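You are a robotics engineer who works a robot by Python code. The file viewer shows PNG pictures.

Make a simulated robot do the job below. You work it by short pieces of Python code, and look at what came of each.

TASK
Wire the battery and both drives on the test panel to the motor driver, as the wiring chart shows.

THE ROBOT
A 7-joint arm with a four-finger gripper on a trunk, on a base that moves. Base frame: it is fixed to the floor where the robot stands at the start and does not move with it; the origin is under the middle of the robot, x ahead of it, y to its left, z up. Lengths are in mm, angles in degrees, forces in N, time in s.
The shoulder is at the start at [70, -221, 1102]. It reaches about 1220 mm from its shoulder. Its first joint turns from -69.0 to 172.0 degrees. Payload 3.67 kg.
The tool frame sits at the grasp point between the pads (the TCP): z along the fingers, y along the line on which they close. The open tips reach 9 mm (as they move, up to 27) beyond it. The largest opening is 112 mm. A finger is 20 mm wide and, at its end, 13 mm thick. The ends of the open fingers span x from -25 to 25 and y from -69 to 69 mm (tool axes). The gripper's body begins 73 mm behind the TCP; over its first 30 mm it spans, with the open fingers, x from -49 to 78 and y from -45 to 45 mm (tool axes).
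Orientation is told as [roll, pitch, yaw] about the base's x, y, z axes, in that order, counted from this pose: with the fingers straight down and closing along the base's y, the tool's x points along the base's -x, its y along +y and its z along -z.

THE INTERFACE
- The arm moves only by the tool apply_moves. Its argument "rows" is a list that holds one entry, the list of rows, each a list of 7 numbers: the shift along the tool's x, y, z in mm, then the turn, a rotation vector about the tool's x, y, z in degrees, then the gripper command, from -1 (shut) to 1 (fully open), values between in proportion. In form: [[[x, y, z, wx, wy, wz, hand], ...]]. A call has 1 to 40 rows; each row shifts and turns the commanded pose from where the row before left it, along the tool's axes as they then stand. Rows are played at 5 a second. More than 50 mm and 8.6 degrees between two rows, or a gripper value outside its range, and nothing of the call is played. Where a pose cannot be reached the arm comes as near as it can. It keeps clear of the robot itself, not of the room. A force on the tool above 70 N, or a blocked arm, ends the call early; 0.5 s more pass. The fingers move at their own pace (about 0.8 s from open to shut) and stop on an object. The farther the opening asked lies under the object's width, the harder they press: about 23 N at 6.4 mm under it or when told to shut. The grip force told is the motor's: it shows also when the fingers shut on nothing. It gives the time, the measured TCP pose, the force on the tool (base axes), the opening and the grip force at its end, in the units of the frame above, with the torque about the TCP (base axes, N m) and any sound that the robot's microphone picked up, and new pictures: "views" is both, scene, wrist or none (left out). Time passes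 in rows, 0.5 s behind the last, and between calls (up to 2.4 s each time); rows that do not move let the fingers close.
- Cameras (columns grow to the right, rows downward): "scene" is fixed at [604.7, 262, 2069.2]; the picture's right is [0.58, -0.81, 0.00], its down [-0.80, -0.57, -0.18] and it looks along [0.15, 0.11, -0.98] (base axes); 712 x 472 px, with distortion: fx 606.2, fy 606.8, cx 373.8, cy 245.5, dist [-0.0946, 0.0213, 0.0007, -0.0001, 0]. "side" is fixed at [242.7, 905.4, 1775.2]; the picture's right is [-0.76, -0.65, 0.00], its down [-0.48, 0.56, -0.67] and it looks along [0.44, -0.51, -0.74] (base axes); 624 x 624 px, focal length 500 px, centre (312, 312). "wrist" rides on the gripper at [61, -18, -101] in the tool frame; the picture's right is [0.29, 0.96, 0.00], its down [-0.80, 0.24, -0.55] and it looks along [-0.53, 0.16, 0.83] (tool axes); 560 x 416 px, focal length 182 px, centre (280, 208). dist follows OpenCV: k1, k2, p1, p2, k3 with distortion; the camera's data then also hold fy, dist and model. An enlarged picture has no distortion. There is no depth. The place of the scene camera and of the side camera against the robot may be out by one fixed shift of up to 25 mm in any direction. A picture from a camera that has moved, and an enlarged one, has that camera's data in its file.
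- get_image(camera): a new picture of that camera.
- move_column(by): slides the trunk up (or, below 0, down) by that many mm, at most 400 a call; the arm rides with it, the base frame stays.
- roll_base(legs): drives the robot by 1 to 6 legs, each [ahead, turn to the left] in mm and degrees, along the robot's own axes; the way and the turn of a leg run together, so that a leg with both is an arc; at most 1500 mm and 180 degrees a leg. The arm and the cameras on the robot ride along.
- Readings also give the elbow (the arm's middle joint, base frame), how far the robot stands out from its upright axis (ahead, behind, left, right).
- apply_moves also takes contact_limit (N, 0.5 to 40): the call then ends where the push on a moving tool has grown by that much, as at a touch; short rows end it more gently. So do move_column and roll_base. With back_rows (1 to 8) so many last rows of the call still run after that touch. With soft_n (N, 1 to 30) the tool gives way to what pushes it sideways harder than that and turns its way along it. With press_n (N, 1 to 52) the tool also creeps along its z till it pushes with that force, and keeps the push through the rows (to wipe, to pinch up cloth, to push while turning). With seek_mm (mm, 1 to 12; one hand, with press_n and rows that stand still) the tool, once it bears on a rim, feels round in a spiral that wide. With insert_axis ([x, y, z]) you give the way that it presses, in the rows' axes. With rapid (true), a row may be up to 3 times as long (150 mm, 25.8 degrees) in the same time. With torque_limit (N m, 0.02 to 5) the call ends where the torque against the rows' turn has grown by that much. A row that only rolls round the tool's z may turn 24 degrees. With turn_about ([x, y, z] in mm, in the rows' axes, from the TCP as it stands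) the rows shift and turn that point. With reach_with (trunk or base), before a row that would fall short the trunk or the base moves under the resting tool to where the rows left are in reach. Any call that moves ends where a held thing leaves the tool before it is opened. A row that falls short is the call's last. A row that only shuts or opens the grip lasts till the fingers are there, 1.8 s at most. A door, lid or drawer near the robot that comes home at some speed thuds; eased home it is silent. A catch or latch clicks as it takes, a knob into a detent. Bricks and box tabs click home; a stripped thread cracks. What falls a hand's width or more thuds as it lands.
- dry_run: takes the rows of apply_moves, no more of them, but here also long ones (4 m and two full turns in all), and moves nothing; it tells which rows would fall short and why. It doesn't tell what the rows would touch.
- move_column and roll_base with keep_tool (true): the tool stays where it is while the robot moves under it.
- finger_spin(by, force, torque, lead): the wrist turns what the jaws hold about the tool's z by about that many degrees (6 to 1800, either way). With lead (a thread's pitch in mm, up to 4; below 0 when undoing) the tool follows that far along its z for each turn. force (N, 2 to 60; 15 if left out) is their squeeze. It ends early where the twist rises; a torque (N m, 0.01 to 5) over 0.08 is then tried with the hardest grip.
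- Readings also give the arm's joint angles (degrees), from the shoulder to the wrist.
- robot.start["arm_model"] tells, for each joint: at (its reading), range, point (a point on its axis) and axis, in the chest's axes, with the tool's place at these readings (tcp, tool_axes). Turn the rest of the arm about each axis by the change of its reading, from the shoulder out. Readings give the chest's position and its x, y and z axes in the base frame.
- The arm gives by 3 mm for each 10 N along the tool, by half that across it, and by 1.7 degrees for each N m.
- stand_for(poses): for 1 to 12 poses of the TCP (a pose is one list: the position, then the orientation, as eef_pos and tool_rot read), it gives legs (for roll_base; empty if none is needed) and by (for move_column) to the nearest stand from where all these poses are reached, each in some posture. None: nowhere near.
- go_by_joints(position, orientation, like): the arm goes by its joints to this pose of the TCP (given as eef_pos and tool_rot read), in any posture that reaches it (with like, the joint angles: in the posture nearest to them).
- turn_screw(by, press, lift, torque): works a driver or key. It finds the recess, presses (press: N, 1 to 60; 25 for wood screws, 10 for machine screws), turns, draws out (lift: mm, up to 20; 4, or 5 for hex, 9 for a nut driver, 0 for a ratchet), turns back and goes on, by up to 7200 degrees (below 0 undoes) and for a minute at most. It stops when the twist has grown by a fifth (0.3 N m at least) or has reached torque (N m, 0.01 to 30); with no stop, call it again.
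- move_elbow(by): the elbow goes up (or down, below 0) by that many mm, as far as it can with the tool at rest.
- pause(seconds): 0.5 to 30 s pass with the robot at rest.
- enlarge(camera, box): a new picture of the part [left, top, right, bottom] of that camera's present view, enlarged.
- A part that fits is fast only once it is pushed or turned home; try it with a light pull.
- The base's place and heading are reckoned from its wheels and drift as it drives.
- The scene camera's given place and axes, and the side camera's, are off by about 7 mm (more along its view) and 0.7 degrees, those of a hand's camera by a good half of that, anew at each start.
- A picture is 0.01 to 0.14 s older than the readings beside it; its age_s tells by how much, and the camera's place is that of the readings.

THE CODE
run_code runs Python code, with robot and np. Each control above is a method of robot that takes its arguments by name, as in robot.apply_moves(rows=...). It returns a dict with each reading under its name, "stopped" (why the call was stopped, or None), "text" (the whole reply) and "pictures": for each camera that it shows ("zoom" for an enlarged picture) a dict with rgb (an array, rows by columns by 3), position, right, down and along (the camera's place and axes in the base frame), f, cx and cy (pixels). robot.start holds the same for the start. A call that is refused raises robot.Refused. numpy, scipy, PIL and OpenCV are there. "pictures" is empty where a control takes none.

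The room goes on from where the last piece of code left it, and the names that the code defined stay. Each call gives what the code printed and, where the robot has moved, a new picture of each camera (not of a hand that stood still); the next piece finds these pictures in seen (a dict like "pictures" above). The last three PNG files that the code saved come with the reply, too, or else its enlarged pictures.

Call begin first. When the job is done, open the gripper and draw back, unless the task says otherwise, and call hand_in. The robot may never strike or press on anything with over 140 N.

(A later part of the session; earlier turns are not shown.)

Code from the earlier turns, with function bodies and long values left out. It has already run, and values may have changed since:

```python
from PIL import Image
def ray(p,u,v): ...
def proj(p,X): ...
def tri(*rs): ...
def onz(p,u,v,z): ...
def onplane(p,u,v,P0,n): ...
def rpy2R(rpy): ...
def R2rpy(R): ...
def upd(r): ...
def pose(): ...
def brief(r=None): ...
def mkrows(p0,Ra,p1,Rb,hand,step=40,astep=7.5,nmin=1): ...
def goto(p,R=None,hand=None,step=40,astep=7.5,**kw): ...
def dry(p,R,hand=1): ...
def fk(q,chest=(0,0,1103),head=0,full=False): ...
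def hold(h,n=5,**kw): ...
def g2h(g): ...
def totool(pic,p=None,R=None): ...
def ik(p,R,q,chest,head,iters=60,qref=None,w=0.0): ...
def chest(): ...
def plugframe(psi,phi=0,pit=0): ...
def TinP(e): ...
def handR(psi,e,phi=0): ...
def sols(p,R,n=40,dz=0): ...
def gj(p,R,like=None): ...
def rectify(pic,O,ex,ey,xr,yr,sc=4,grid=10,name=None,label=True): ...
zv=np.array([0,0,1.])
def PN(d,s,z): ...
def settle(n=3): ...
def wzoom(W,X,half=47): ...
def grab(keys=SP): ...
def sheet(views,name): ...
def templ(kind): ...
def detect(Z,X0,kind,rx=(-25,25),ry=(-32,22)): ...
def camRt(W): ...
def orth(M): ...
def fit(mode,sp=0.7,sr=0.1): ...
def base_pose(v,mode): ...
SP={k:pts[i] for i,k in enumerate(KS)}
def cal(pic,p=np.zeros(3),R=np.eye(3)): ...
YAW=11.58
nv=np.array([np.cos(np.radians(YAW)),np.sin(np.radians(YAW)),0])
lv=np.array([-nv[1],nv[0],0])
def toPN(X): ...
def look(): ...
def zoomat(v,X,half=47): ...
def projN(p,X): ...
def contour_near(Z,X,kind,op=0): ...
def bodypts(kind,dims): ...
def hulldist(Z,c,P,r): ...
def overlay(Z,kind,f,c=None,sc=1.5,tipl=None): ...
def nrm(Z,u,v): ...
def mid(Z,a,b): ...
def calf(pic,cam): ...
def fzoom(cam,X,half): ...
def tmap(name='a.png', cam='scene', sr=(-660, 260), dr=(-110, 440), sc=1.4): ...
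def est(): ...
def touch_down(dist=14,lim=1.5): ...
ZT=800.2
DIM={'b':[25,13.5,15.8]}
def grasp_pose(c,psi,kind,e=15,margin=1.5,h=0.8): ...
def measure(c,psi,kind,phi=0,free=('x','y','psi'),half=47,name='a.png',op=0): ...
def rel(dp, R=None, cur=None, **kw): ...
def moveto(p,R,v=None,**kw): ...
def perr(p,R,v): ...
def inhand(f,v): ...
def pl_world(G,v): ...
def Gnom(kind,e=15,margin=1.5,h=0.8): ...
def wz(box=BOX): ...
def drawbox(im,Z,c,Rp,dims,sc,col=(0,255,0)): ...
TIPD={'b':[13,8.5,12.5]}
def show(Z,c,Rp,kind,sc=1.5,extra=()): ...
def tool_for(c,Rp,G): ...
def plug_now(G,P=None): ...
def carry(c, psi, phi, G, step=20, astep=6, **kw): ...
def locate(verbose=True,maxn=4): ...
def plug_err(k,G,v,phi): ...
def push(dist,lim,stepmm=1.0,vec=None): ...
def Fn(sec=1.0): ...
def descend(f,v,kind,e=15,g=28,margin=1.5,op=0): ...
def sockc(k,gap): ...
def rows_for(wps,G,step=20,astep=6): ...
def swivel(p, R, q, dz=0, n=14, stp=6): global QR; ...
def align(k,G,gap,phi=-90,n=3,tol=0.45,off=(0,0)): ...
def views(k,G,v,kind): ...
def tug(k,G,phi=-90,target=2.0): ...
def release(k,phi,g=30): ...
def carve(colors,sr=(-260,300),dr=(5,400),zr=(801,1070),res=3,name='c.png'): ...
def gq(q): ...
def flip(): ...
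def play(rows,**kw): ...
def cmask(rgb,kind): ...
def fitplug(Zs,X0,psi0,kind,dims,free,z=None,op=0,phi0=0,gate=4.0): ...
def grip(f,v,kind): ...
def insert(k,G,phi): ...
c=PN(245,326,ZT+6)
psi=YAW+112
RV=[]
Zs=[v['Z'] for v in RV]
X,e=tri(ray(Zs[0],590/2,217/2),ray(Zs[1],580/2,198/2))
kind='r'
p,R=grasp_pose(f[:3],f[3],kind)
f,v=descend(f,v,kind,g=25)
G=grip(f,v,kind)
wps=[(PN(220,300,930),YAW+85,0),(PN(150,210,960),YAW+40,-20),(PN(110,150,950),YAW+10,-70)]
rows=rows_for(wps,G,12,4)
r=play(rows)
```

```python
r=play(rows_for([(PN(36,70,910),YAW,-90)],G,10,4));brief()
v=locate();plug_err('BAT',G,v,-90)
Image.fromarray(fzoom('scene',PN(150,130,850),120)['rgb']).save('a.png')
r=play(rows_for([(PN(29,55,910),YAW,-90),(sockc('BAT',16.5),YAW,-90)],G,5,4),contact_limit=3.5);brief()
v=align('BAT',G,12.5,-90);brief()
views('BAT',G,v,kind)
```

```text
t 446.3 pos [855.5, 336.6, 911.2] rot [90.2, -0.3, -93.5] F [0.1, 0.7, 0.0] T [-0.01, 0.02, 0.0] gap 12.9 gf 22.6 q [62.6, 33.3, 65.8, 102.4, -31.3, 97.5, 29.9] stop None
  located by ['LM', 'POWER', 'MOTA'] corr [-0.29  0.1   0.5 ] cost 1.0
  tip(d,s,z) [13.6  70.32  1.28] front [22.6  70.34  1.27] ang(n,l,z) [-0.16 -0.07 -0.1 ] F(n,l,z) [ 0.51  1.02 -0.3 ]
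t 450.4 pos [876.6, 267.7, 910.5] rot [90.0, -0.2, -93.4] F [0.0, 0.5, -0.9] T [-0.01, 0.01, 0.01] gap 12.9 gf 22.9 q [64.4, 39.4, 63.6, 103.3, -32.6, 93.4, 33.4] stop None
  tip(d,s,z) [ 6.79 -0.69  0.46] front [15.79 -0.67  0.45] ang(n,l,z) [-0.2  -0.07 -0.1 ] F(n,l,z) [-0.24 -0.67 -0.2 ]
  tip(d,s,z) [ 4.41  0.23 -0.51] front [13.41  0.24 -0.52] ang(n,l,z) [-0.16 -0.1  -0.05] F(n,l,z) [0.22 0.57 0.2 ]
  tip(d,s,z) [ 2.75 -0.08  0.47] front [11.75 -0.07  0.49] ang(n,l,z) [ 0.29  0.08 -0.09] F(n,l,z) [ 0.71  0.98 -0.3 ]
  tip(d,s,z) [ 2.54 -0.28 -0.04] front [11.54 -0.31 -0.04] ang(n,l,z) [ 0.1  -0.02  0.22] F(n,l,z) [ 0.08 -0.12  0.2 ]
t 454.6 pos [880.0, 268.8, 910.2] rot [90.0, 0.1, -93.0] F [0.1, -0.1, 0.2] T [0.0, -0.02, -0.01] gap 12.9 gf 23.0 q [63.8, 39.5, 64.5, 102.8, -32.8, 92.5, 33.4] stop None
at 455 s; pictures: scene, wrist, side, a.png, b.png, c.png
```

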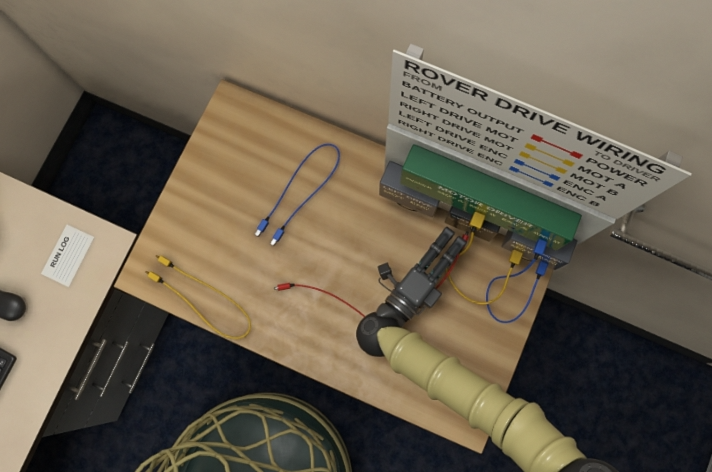

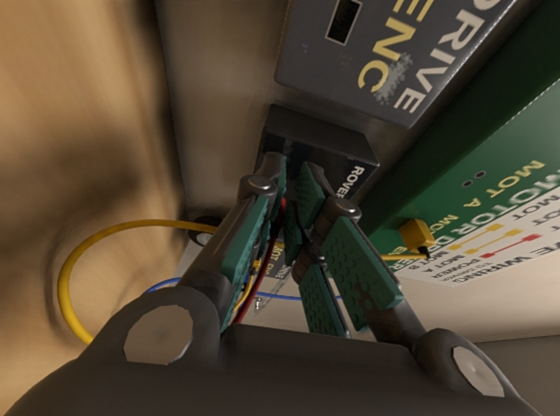

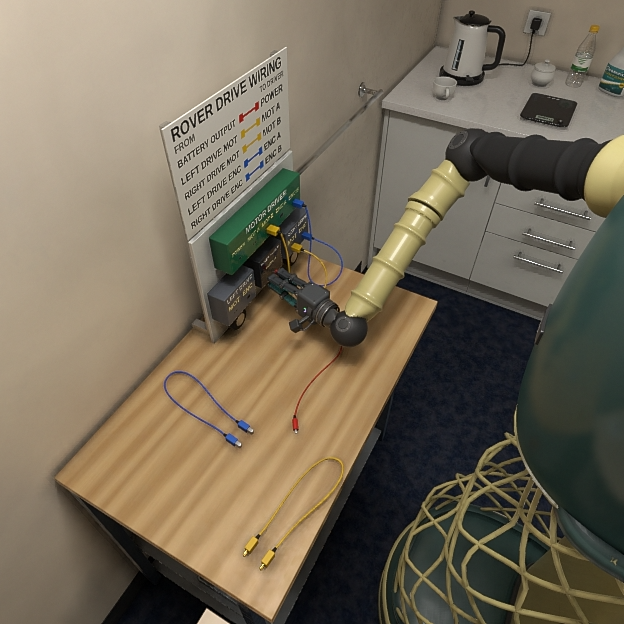

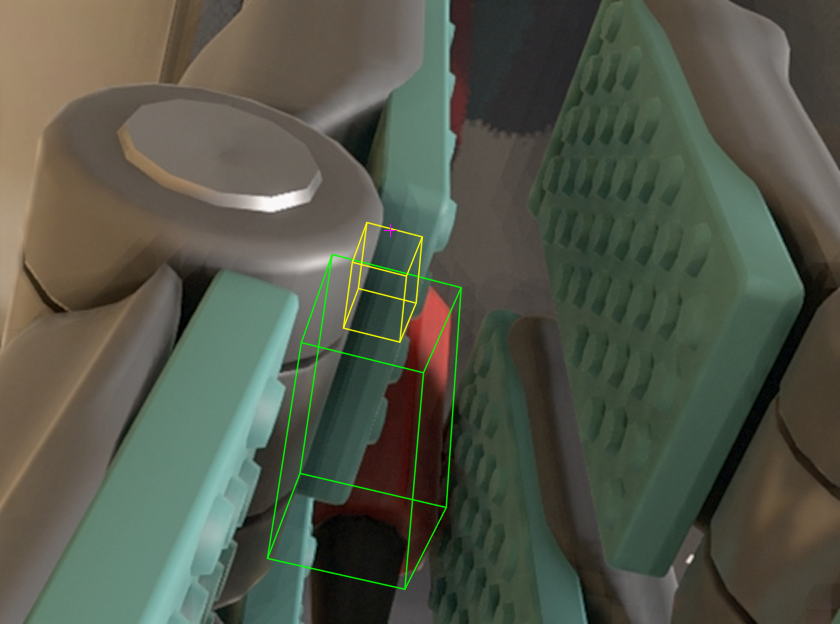

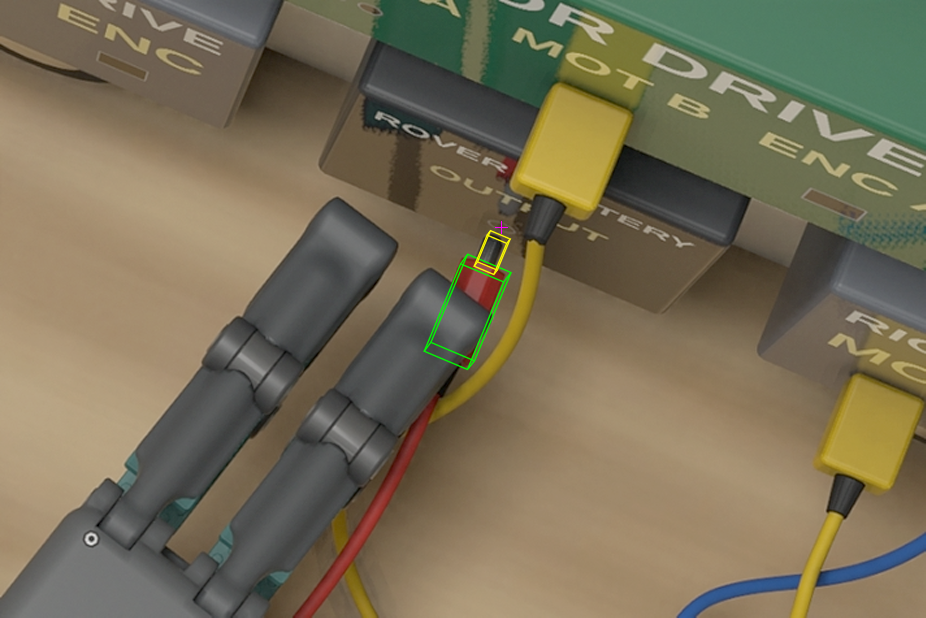

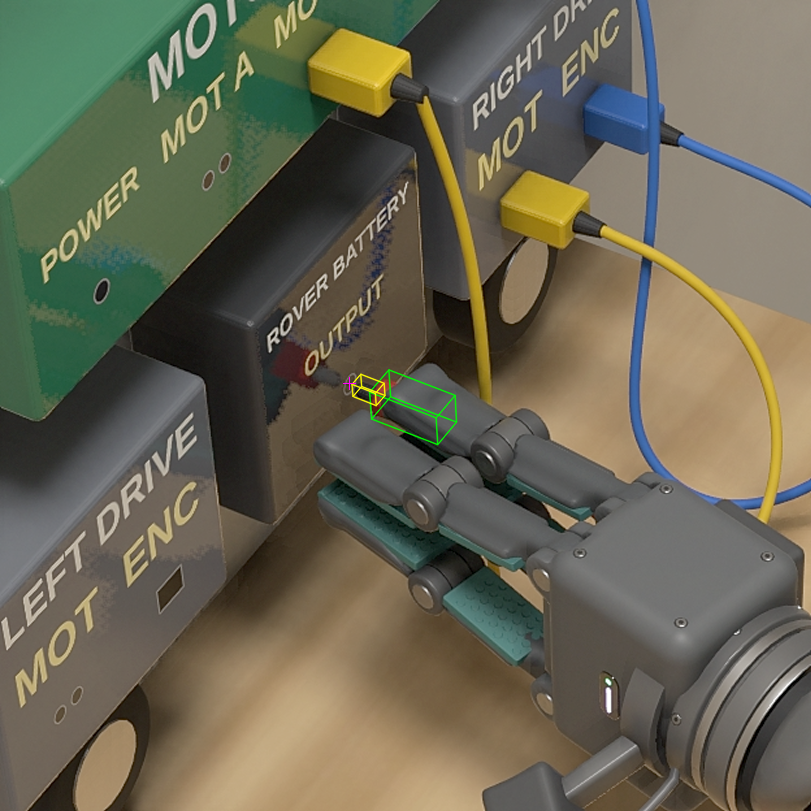

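```python
ok,v=insert('BAT',G,-90);print(ok);brief()
views('BAT',G,v,kind)
```

```text
tip(d,s,z) [ 2.55 -0.25 -0.08] front [11.55 -0.28 -0.09] ang(n,l,z) [ 0.1  -0.02  0.22] F(n,l,z) [-0.79 -0.86  0.9 ]
  F [-3.74  1.17  1.7 ] T [-0.01 -0.09 -0.05] []
  tip(d,s,z) [-3.2  -0.09  0.29] front [ 5.8  -0.09  0.27] ang(n,l,z) [ 0.06 -0.1   0.04] F(n,l,z) [-4.44  1.73  1.2 ]
   >> heard: snap
  F [-11.86   0.39   2.  ] T [-0.07 -0.1  -0.23] ['heard: snap']
  tip(d,s,z) [-9.82  0.05 -0.27] front [-0.82  0.1  -0.29] ang(n,l,z) [-0.   -0.14 -0.28] F(n,l,z) [-11.45   0.92   3.  ]
True
t 460.6 pos [892.4, 272.9, 909.6] rot [90.1, -0.1, -93.6] F [-11.4, -1.4, 3.0] T [-0.06, -0.06, -0.28] gap 12.9 gf 22.9 q [64.2, 38.7, 64.8, 101.1, -32.0, 91.8, 33.6] stop None
at 461 s; pictures: scene, wrist, side, a.png, b.png, c.png
```

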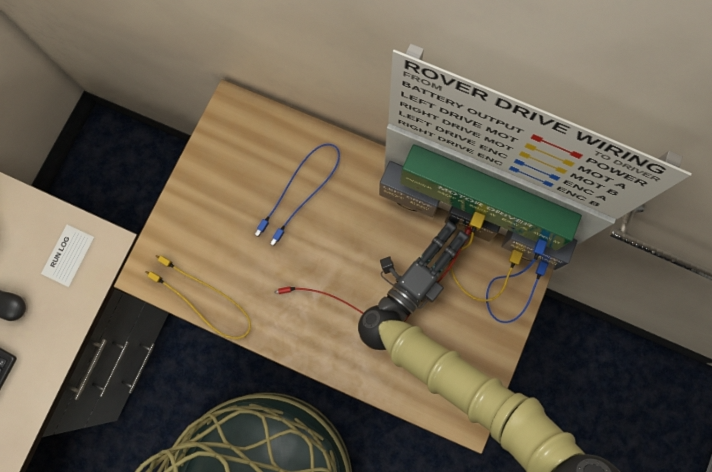

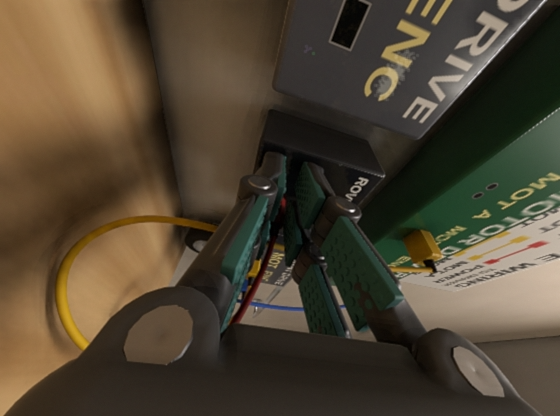

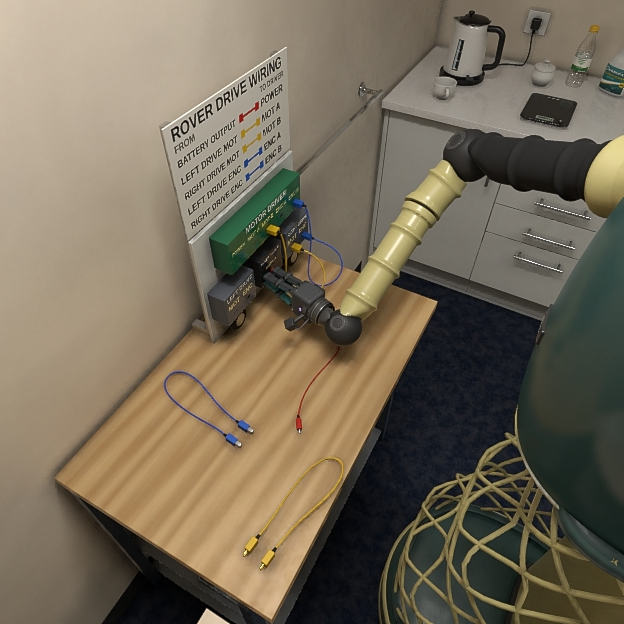

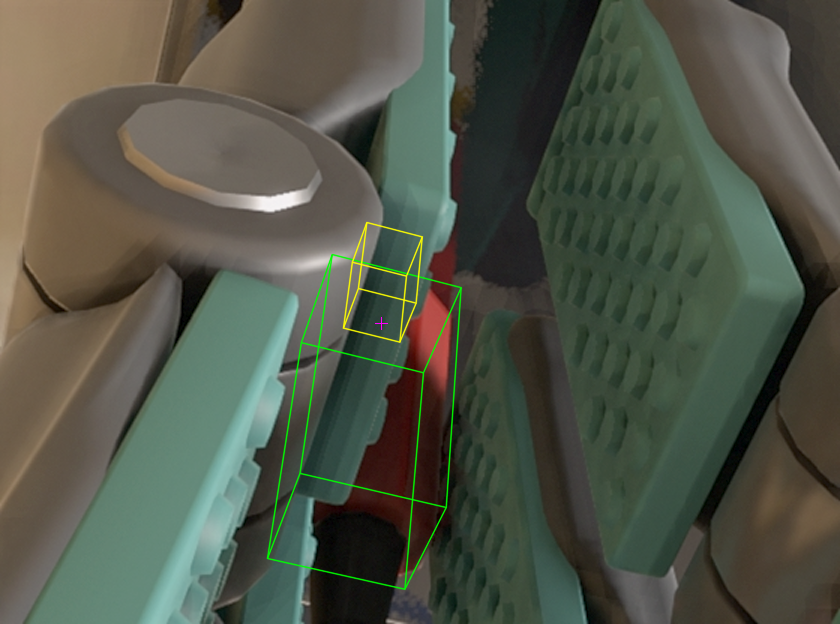

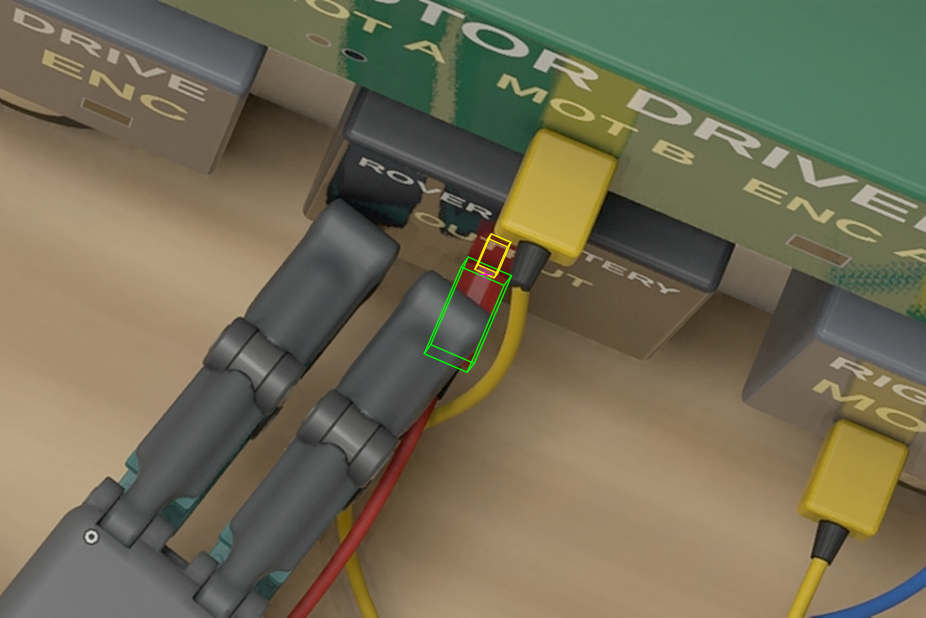

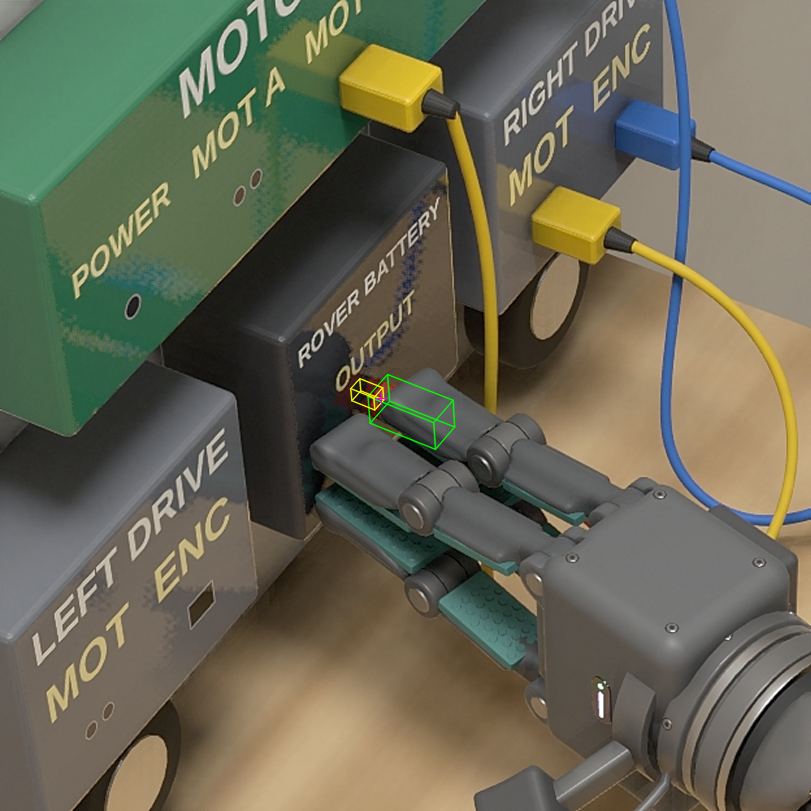

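```python
tug('BAT',G,-90);release('BAT',-90,28)
rel(-nv*5+lv*45+zv*10,step=12,contact_limit=6)
rel(-nv*40+zv*130+lv*20,step=15,contact_limit=8);brief()
r=goto(PN(190,0,1110),handR(YAW+20,20,-30),step=25,astep=6);brief()
r=goto(PN(200,-230,1130),handR(YAW+10,20,0),step=25,astep=6);brief()
tmap('a.png')
Image.fromarray(fzoom('side',PN(130,100,880),110)['rgb']).save('b.png')
Zs=fzoom('scene',SP['BAT']-nv*15,60);Image.fromarray(show(Zs,sockc('BAT',0),plugframe(YAW,-90),'r',1.2)).save('c.png')
```

```text
F0 [-11.2   -0.87   2.  ]
  F [-6.75 -0.56  2.5 ]
  F [-1.4   2.63 -1.8 ]
  F [-1.48  1.73 -0.3 ]
  F [2.01 2.85 1.1 ]
  tip(d,s,z) [-9.81  0.12 -0.21] front [-0.81  0.06 -0.21] ang(n,l,z) [0.16 0.01 0.43] F(n,l,z) [ 0.96  3.17 -0.1 ]
t 480.8 pos [794.0, 338.6, 1050.5] rot [89.9, 0.1, -92.9] F [-0.4, -0.5, 0.5] T [0.01, 0.0, -0.03] gap 27.9 gf 0.0 q [69.6, 38.1, 67.8, 121.7, -28.0, 105.7, 20.0] stop None
t 483.5 pos [741.0, 215.2, 1108.6] rot [59.4, 54.3, -94.7] F [0.4, -0.5, 0.4] T [0.02, 0.0, -0.01] gap 27.9 gf 0.1 q [68.5, 71.3, 77.9, 141.2, -18.0, 62.1, 65.3] stop None
t 486.6 pos [778.9, -10.8, 1128.2] rot [-0.3, 70.3, -158.8] F [-0.4, -0.5, 0.3] T [0.02, -0.01, 0.01] gap 27.9 gf 0.0 q [72.9, 97.4, 78.5, 132.2, -18.6, 26.1, 100.4] stop None
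at 487 s; pictures: scene, wrist, side, a.png, b.png, c.png
```

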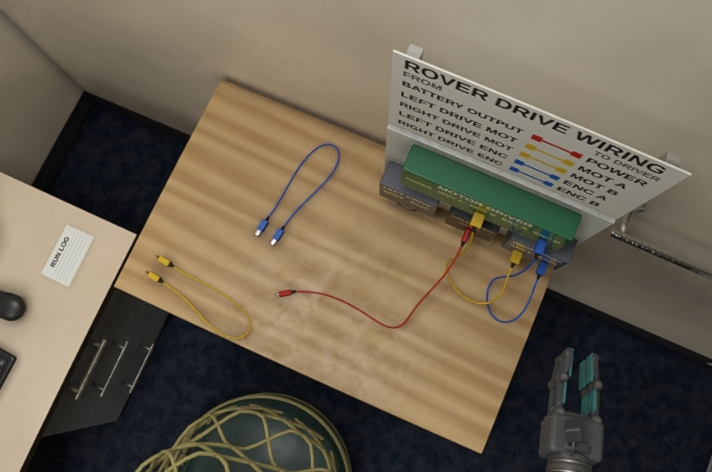

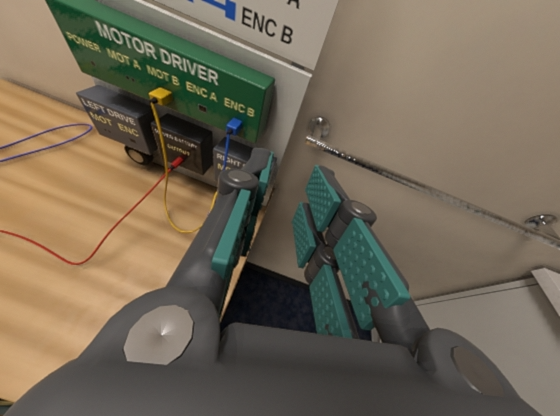

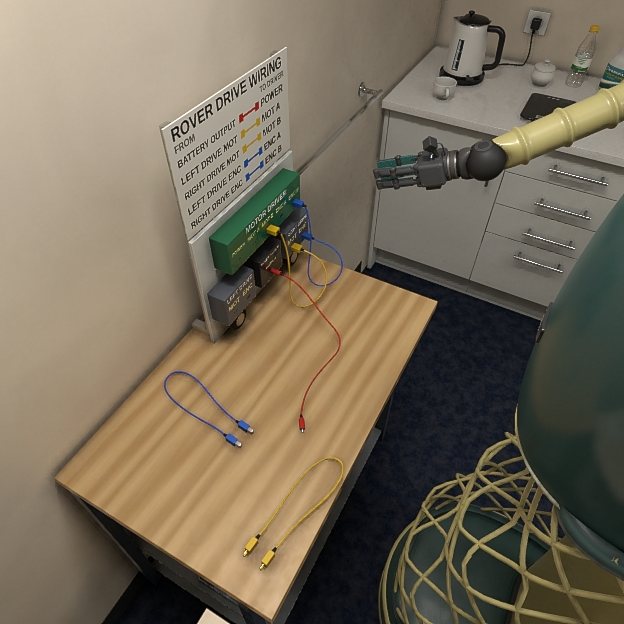

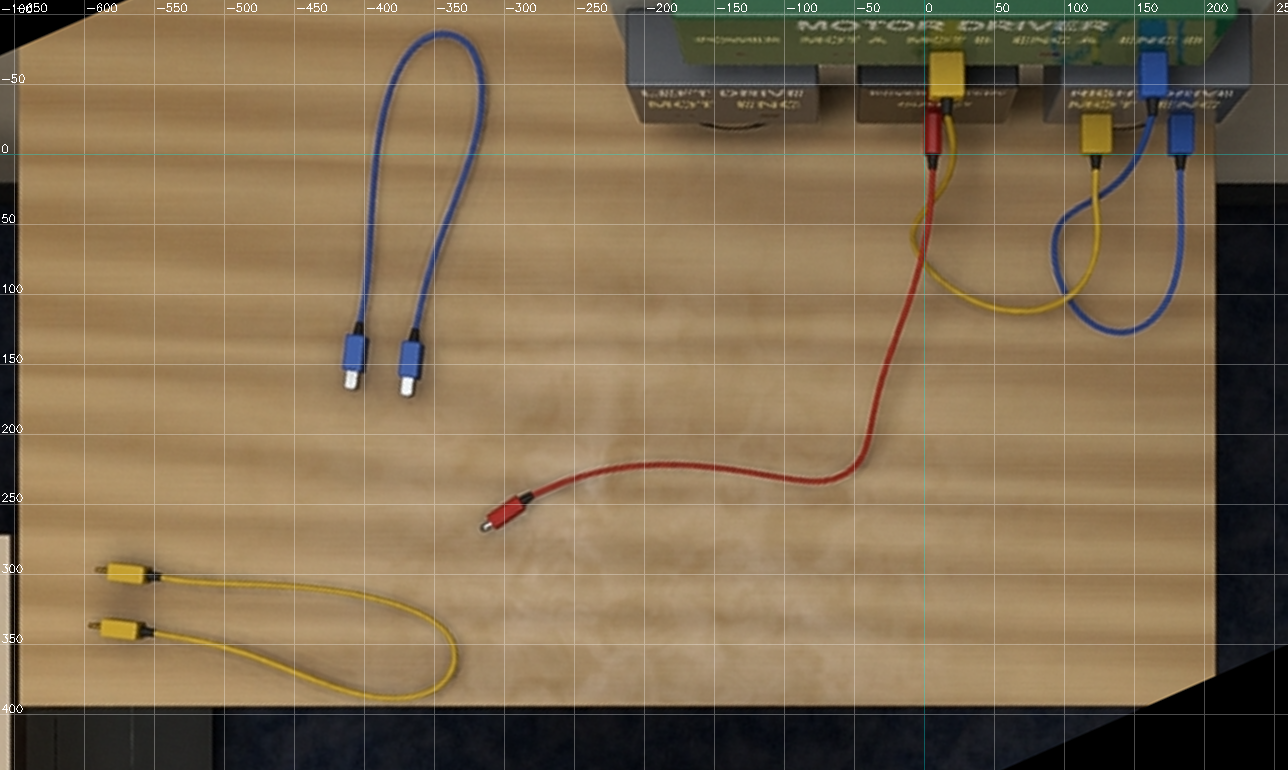

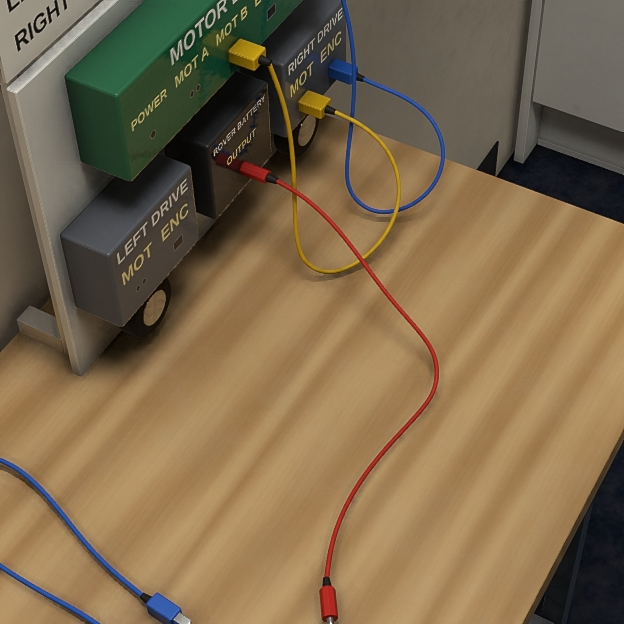

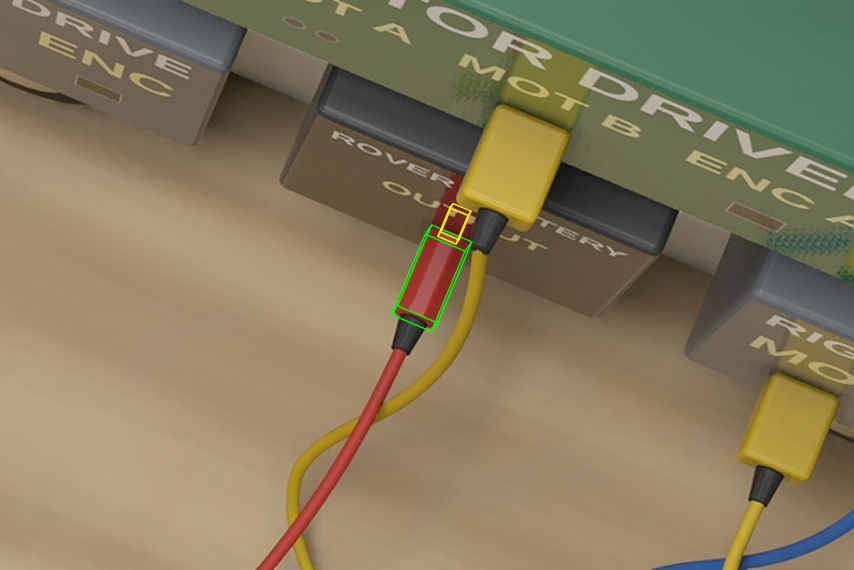

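```python
c=PN(257,300,ZT+6);psi=YAW+124;kind='r'
r=goto(PN(230,-50,1070),handR(YAW+35,20,0),hand=g2h(34),step=25,astep=5);brief()
r=goto(PN(250,150,1020),handR(YAW+75,20,0),step=20,astep=4);brief()
r=goto(c+[0,0,130],handR(psi-10,18,0),step=20,astep=4);brief();print(toPN(r['elbow']))
p,R=grasp_pose(c,psi,kind)
r=goto(p+[0,0,35],R,step=15,astep=4,contact_limit=5);brief();print(toPN(r['elbow']))
f,v=measure(c,psi,kind)
```

```text
t 488.7 pos [712.8, 157.0, 1072.8] rot [0.0, 70.2, -133.4] F [0.2, 0.5, -0.4] T [0.0, -0.02, 0.0] gap 34.1 gf 0.0 q [73.2, 86.2, 70.5, 134.8, -36.7, 18.4, 105.9] stop None
t 491.9 pos [653.1, 350.6, 1019.6] rot [-1.2, 69.8, -94.4] F [0.3, 0.8, 0.3] T [0.02, -0.02, 0.01] gap 34.1 gf 0.1 q [58.9, 65.4, 86.8, 125.2, -47.2, -10.7, 104.4] stop None
t 494.5 pos [616.0, 494.4, 934.6] rot [0.0, 72.0, -54.4] F [0.0, -0.1, 0.8] T [0.01, -0.03, 0.0] gap 34.1 gf 0.1 q [55.0, 40.1, 90.9, 101.4, -41.9, -46.9, 85.8] stop None
[ 394.45 -294.14 1144.6 ]
t 497.7 pos [630.8, 482.0, 866.4] rot [0.9, 74.6, -43.4] F [0.4, -0.4, -0.7] T [0.0, 0.02, -0.01] gap 34.1 gf 0.0 q [51.5, 34.6, 92.1, 87.7, -39.5, -62.8, 74.7] stop None
[ 390.88 -255.77 1109.4 ]
plug [617.13 495.22 806.2  135.46   0.     0.  ] err 0.16
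at 498 s; pictures: scene, wrist, side, a.png
```

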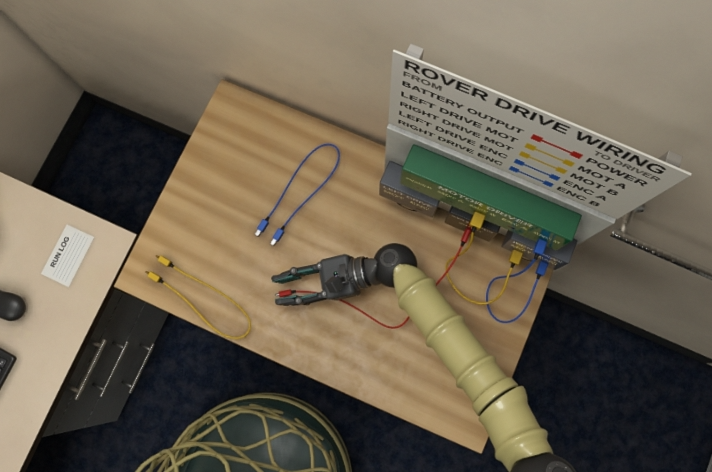

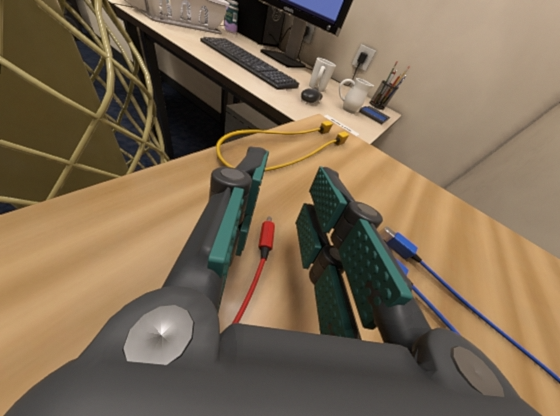

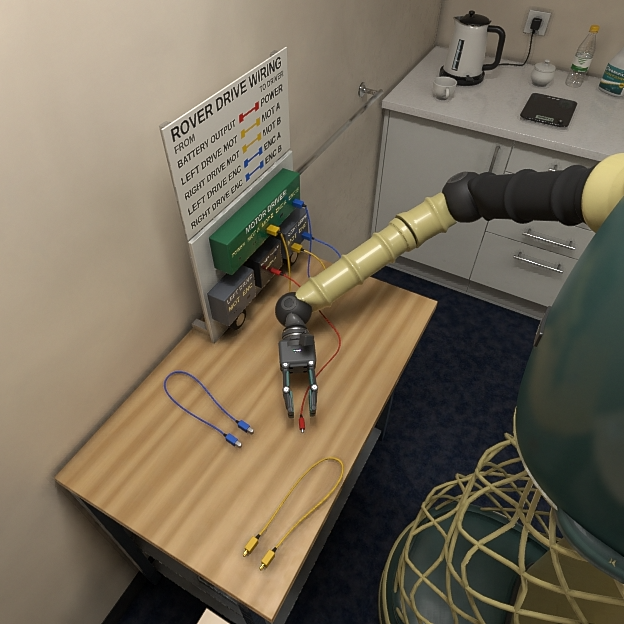

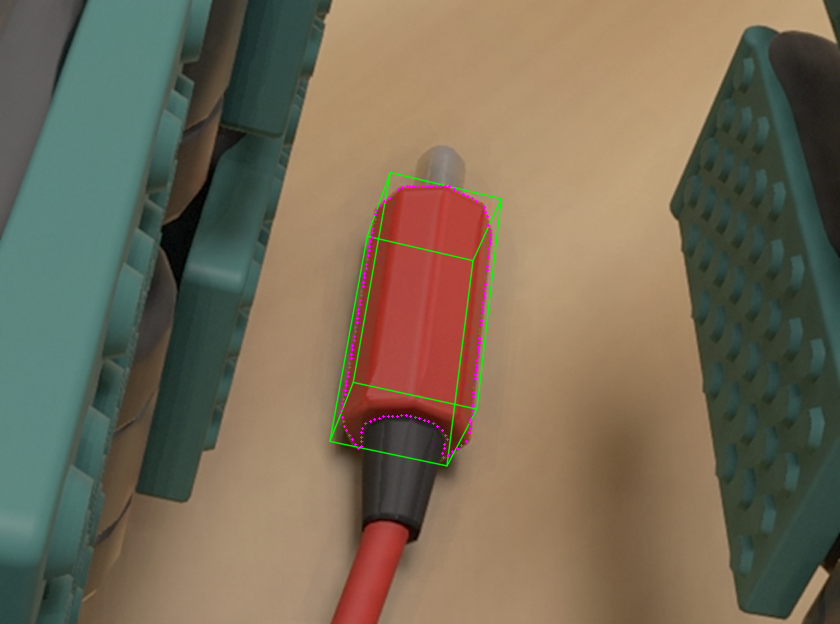

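```python
f,v=descend(f,v,kind,g=25)
G=grip(f,v,kind);print(G[0])
r=rel([0,0,60],step=8);brief()
Image.fromarray(show(wz(),*G,kind,1.2)).save('b.png')
wps=[(PN(235,270,970),YAW+90,0),(PN(160,190,1030),YAW+35,0),(PN(90,130,1045),YAW,0),(sockc('POWER',30),YAW,0)]
rows=rows_for(wps,G,12,4);print(len(rows),robot.dry_run(rows=[rows[:40]])['text'])
```

```text
plug [617.26 494.82 806.2  135.47   0.     0.  ] err 0.19
  err [ 0.71 -0.23 -4.08] [-0.09 -0.11  0.15] [-0.6, 0.0, -0.1]
plug [617.75 494.61 806.2  135.25   0.     0.  ] err 0.17
  err [ 0.7  -0.38 -0.16] [-0.08 -0.1   0.06] [-0.4, 0.1, 0.4]
  final err [ 0.7  -0.38 -0.16] [-0.08 -0.1   0.06]
t 503.9 pos [632.1, 480.8, 831.8] rot [0.2, 75.1, -44.6] F [0.7, -0.5, 0.0] T [0.02, 0.0, -0.02] gap 13.3 gf 22.7 q [49.6, 33.2, 91.9, 83.8, -39.0, -63.6, 71.7] stop None
[-19.93  -0.4   25.95]
t 505.9 pos [633.2, 479.7, 891.7] rot [0.1, 75.1, -44.7] F [-0.2, 0.0, 0.5] T [-0.02, 0.02, 0.02] gap 13.3 gf 22.6 q [52.9, 35.8, 92.1, 90.2, -38.5, -62.0, 76.3] stop None
38 every row is in reach
at 506 s; pictures: scene, wrist, side, a.png, b.png
```

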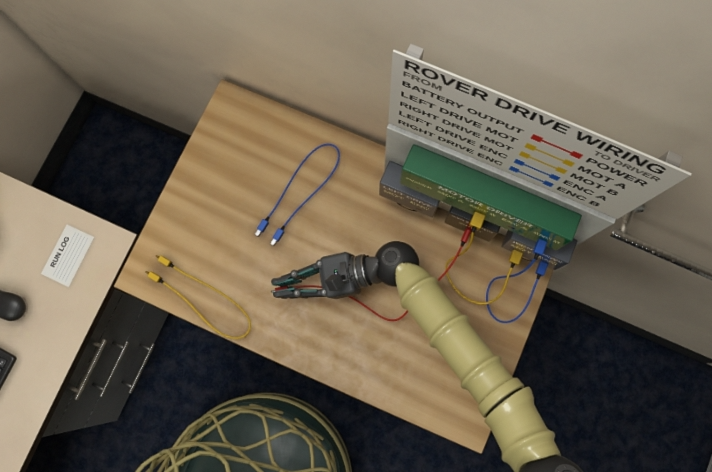

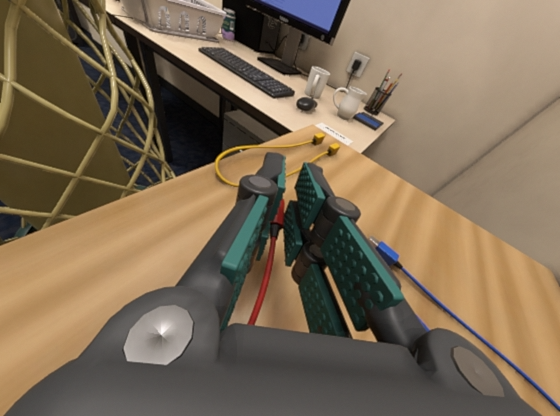

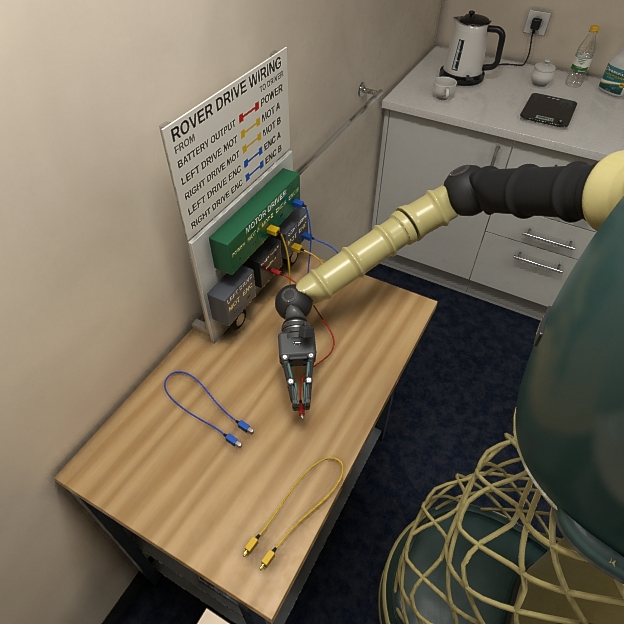

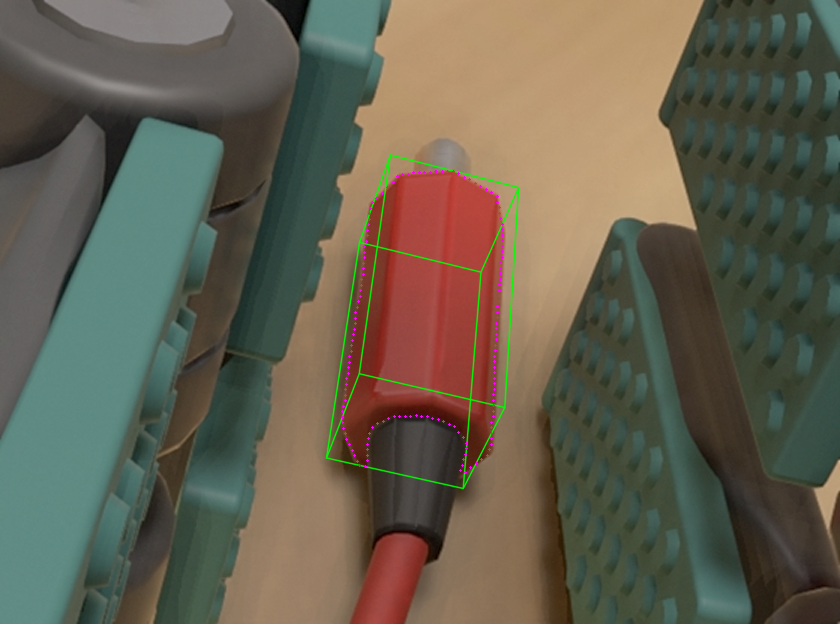

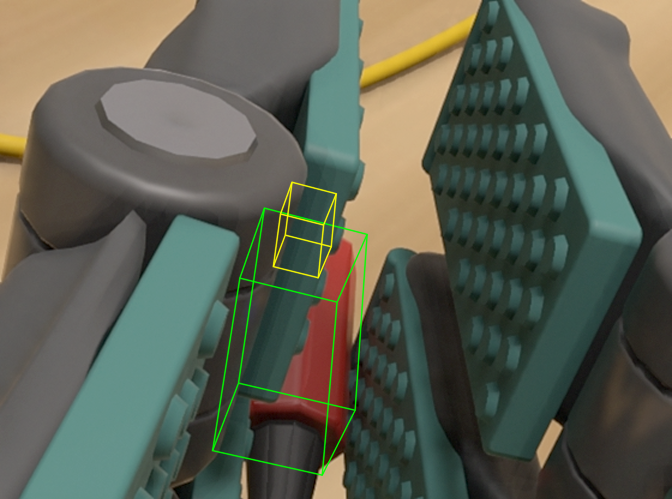

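```python
wps=[(PN(235,270,970),YAW+90,0),(PN(160,200,1020),YAW+40,-20),(PN(90,140,1045),YAW+5,-75),(sockc('POWER',30),YAW,-90)]
rows=rows_for(wps,G,12,4.5);print(len(rows),robot.dry_run(rows=[rows[:40]])['text'])
r=play(rows);brief()
v=align('POWER',G,13,-90);brief()
views('POWER',G,v,kind)
```

```text
42 every row is in reach
t 515.3 pos [839.0, 385.9, 1046.2] rot [89.7, 0.1, -93.0] F [0.3, 0.8, -0.7] T [0.0, 0.05, 0.0] gap 13.3 gf 22.5 q [83.7, 26.9, 54.0, 114.4, -12.7, 107.2, 33.7] stop None
  tip(d,s,z) [18.54  0.77  0.74] front [27.54  0.73  0.76] ang(n,l,z) [-0.27  0.07  0.26] F(n,l,z) [ 0.37 -0.69  0.  ]
  tip(d,s,z) [ 5.05  0.44 -0.73] front [14.05  0.39 -0.69] ang(n,l,z) [0.24 0.25 0.31] F(n,l,z) [-0.15  0.75 -0.2 ]
  tip(d,s,z) [ 4.07  0.23 -0.41] front [13.07  0.28 -0.41] ang(n,l,z) [-0.22  0.03 -0.29] F(n,l,z) [-0.53  0.41  0.1 ]
  tip(d,s,z) [ 4.12  0.17 -0.45] front [13.12  0.22 -0.45] ang(n,l,z) [-0.22  0.04 -0.3 ] F(n,l,z) [ 0.16  0.27 -1.3 ]
t 519.8 pos [854.4, 386.9, 1044.7] rot [90.0, -0.2, -93.7] F [0.1, 0.3, -1.3] T [0.02, -0.01, 0.02] gap 13.3 gf 22.6 q [83.8, 26.4, 54.2, 112.4, -12.2, 106.1, 33.7] stop None
at 520 s; pictures: scene, wrist, side, a.png, b.png, c.png
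```

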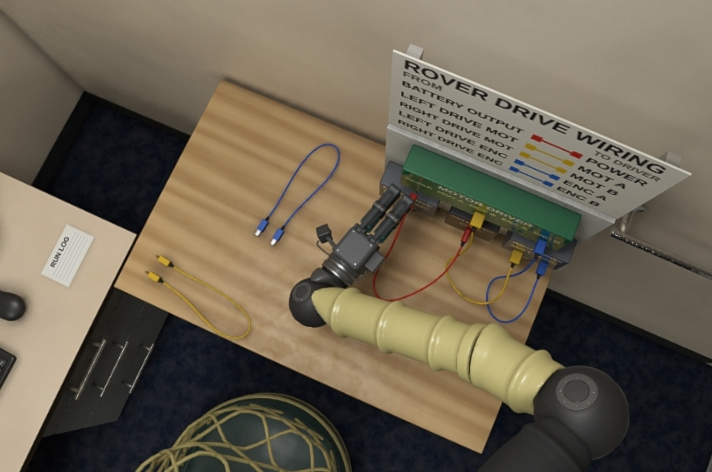

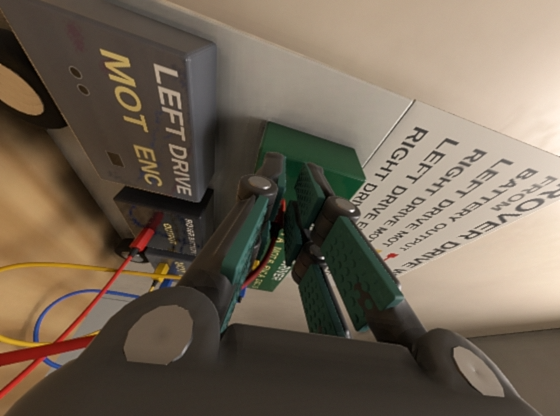

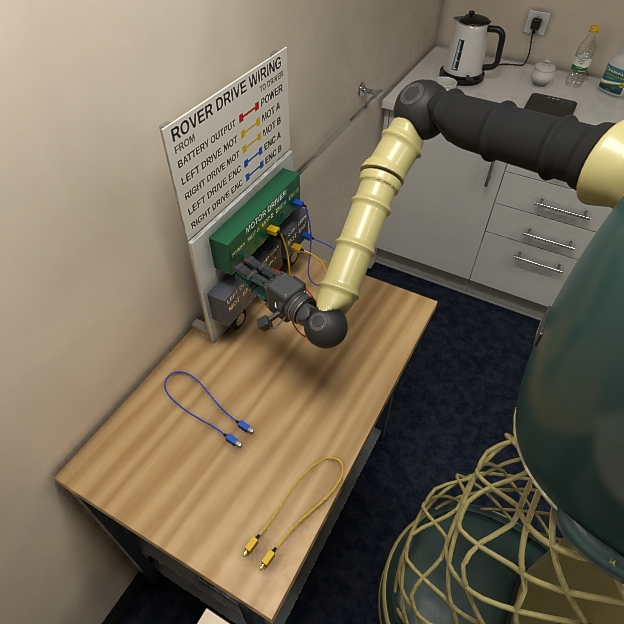

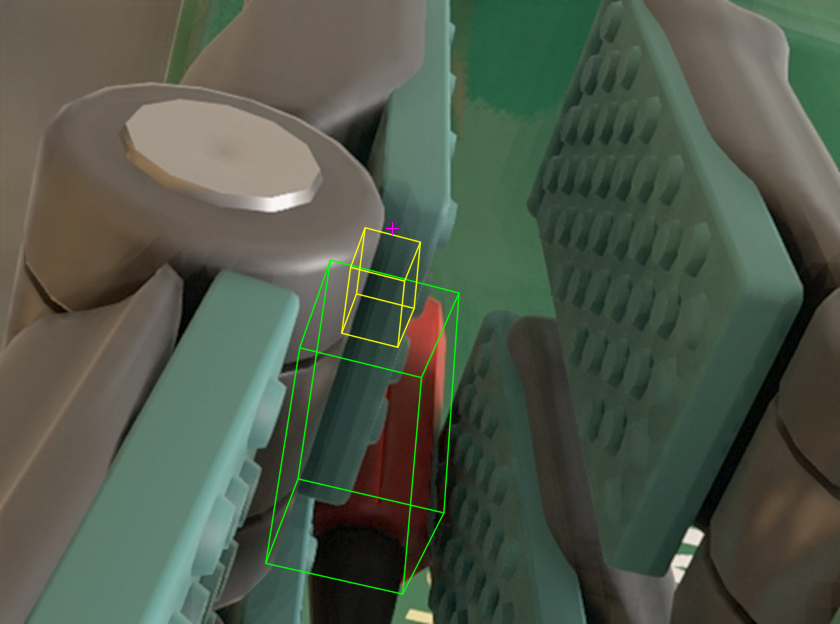

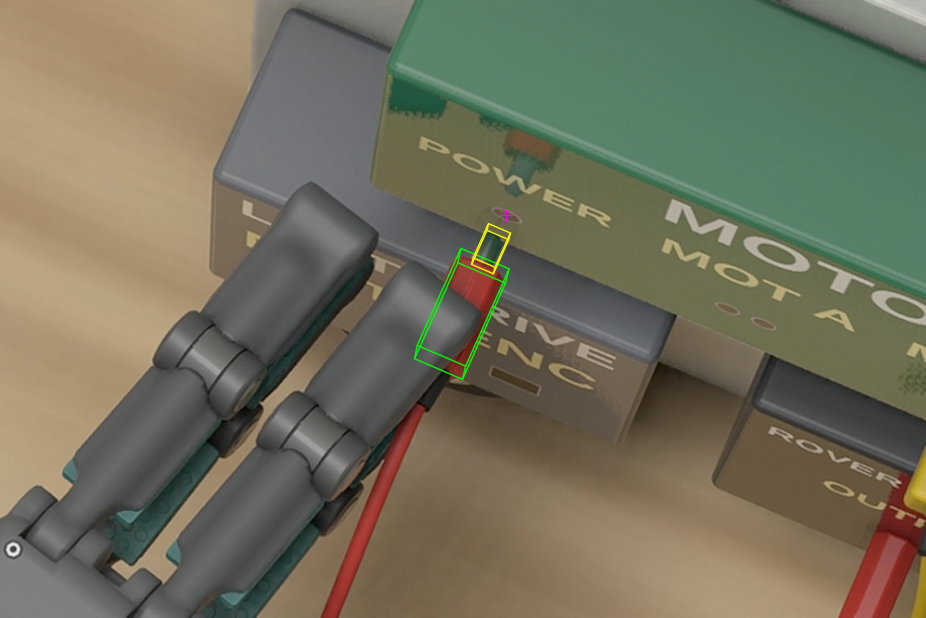

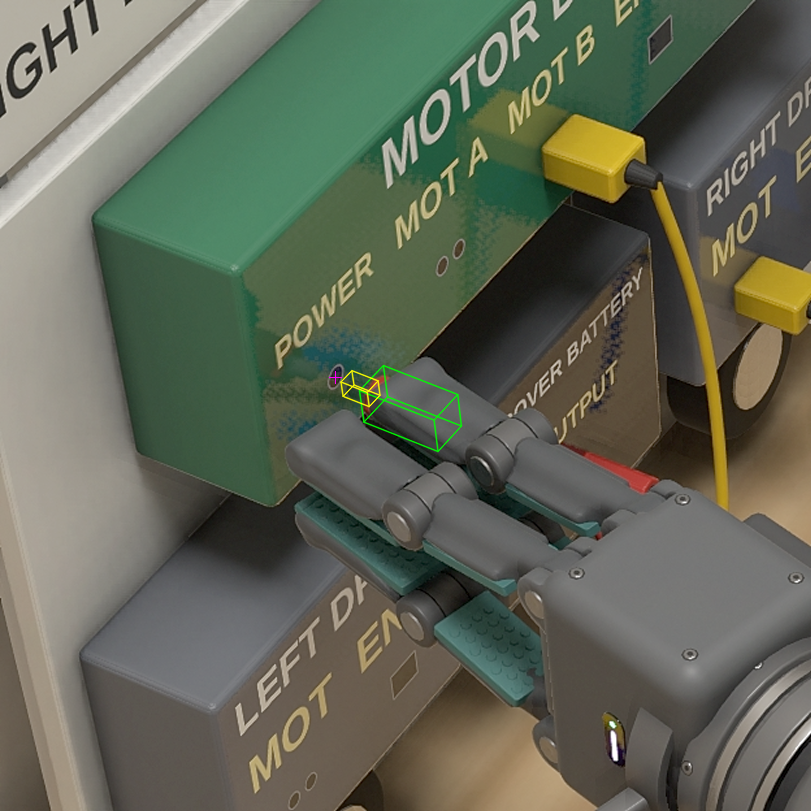

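```python
ok,v=insert('POWER',G,-90);print(ok);brief()
views('POWER',G,v,kind)
```

```text
tip(d,s,z) [ 4.12  0.17 -0.45] front [13.12  0.22 -0.45] ang(n,l,z) [-0.22  0.03 -0.3 ] F(n,l,z) [-1.09  1.14 -0.1 ]
  F [-4.78  1.08 -2.2 ] T [ 0.04  0.11 -0.15] []
  tip(d,s,z) [-3.74  0.53 -0.01] front [ 5.26  0.56 -0.01] ang(n,l,z) [ 0.23 -0.04 -0.23] F(n,l,z) [-4.14  0.24 -1.  ]
   >> heard: snap
  F [-9.1  -0.58 -0.8 ] T [ 0.05  0.03 -0.24] ['heard: snap']
  tip(d,s,z) [-10.53   0.22  -0.25] front [-1.53  0.3  -0.26] ang(n,l,z) [ 0.19 -0.09 -0.55] F(n,l,z) [-8.93 -0.72 -2.6 ]
True
t 526.0 pos [867.9, 391.7, 1044.4] rot [90.0, 0.2, -93.8] F [-8.6, -2.5, -2.6] T [-0.01, 0.07, -0.3] gap 13.3 gf 22.9 q [83.9, 26.2, 54.7, 110.6, -11.6, 104.6, 34.1] stop None
at 526 s; pictures: scene, wrist, side, a.png, b.png, c.png
```

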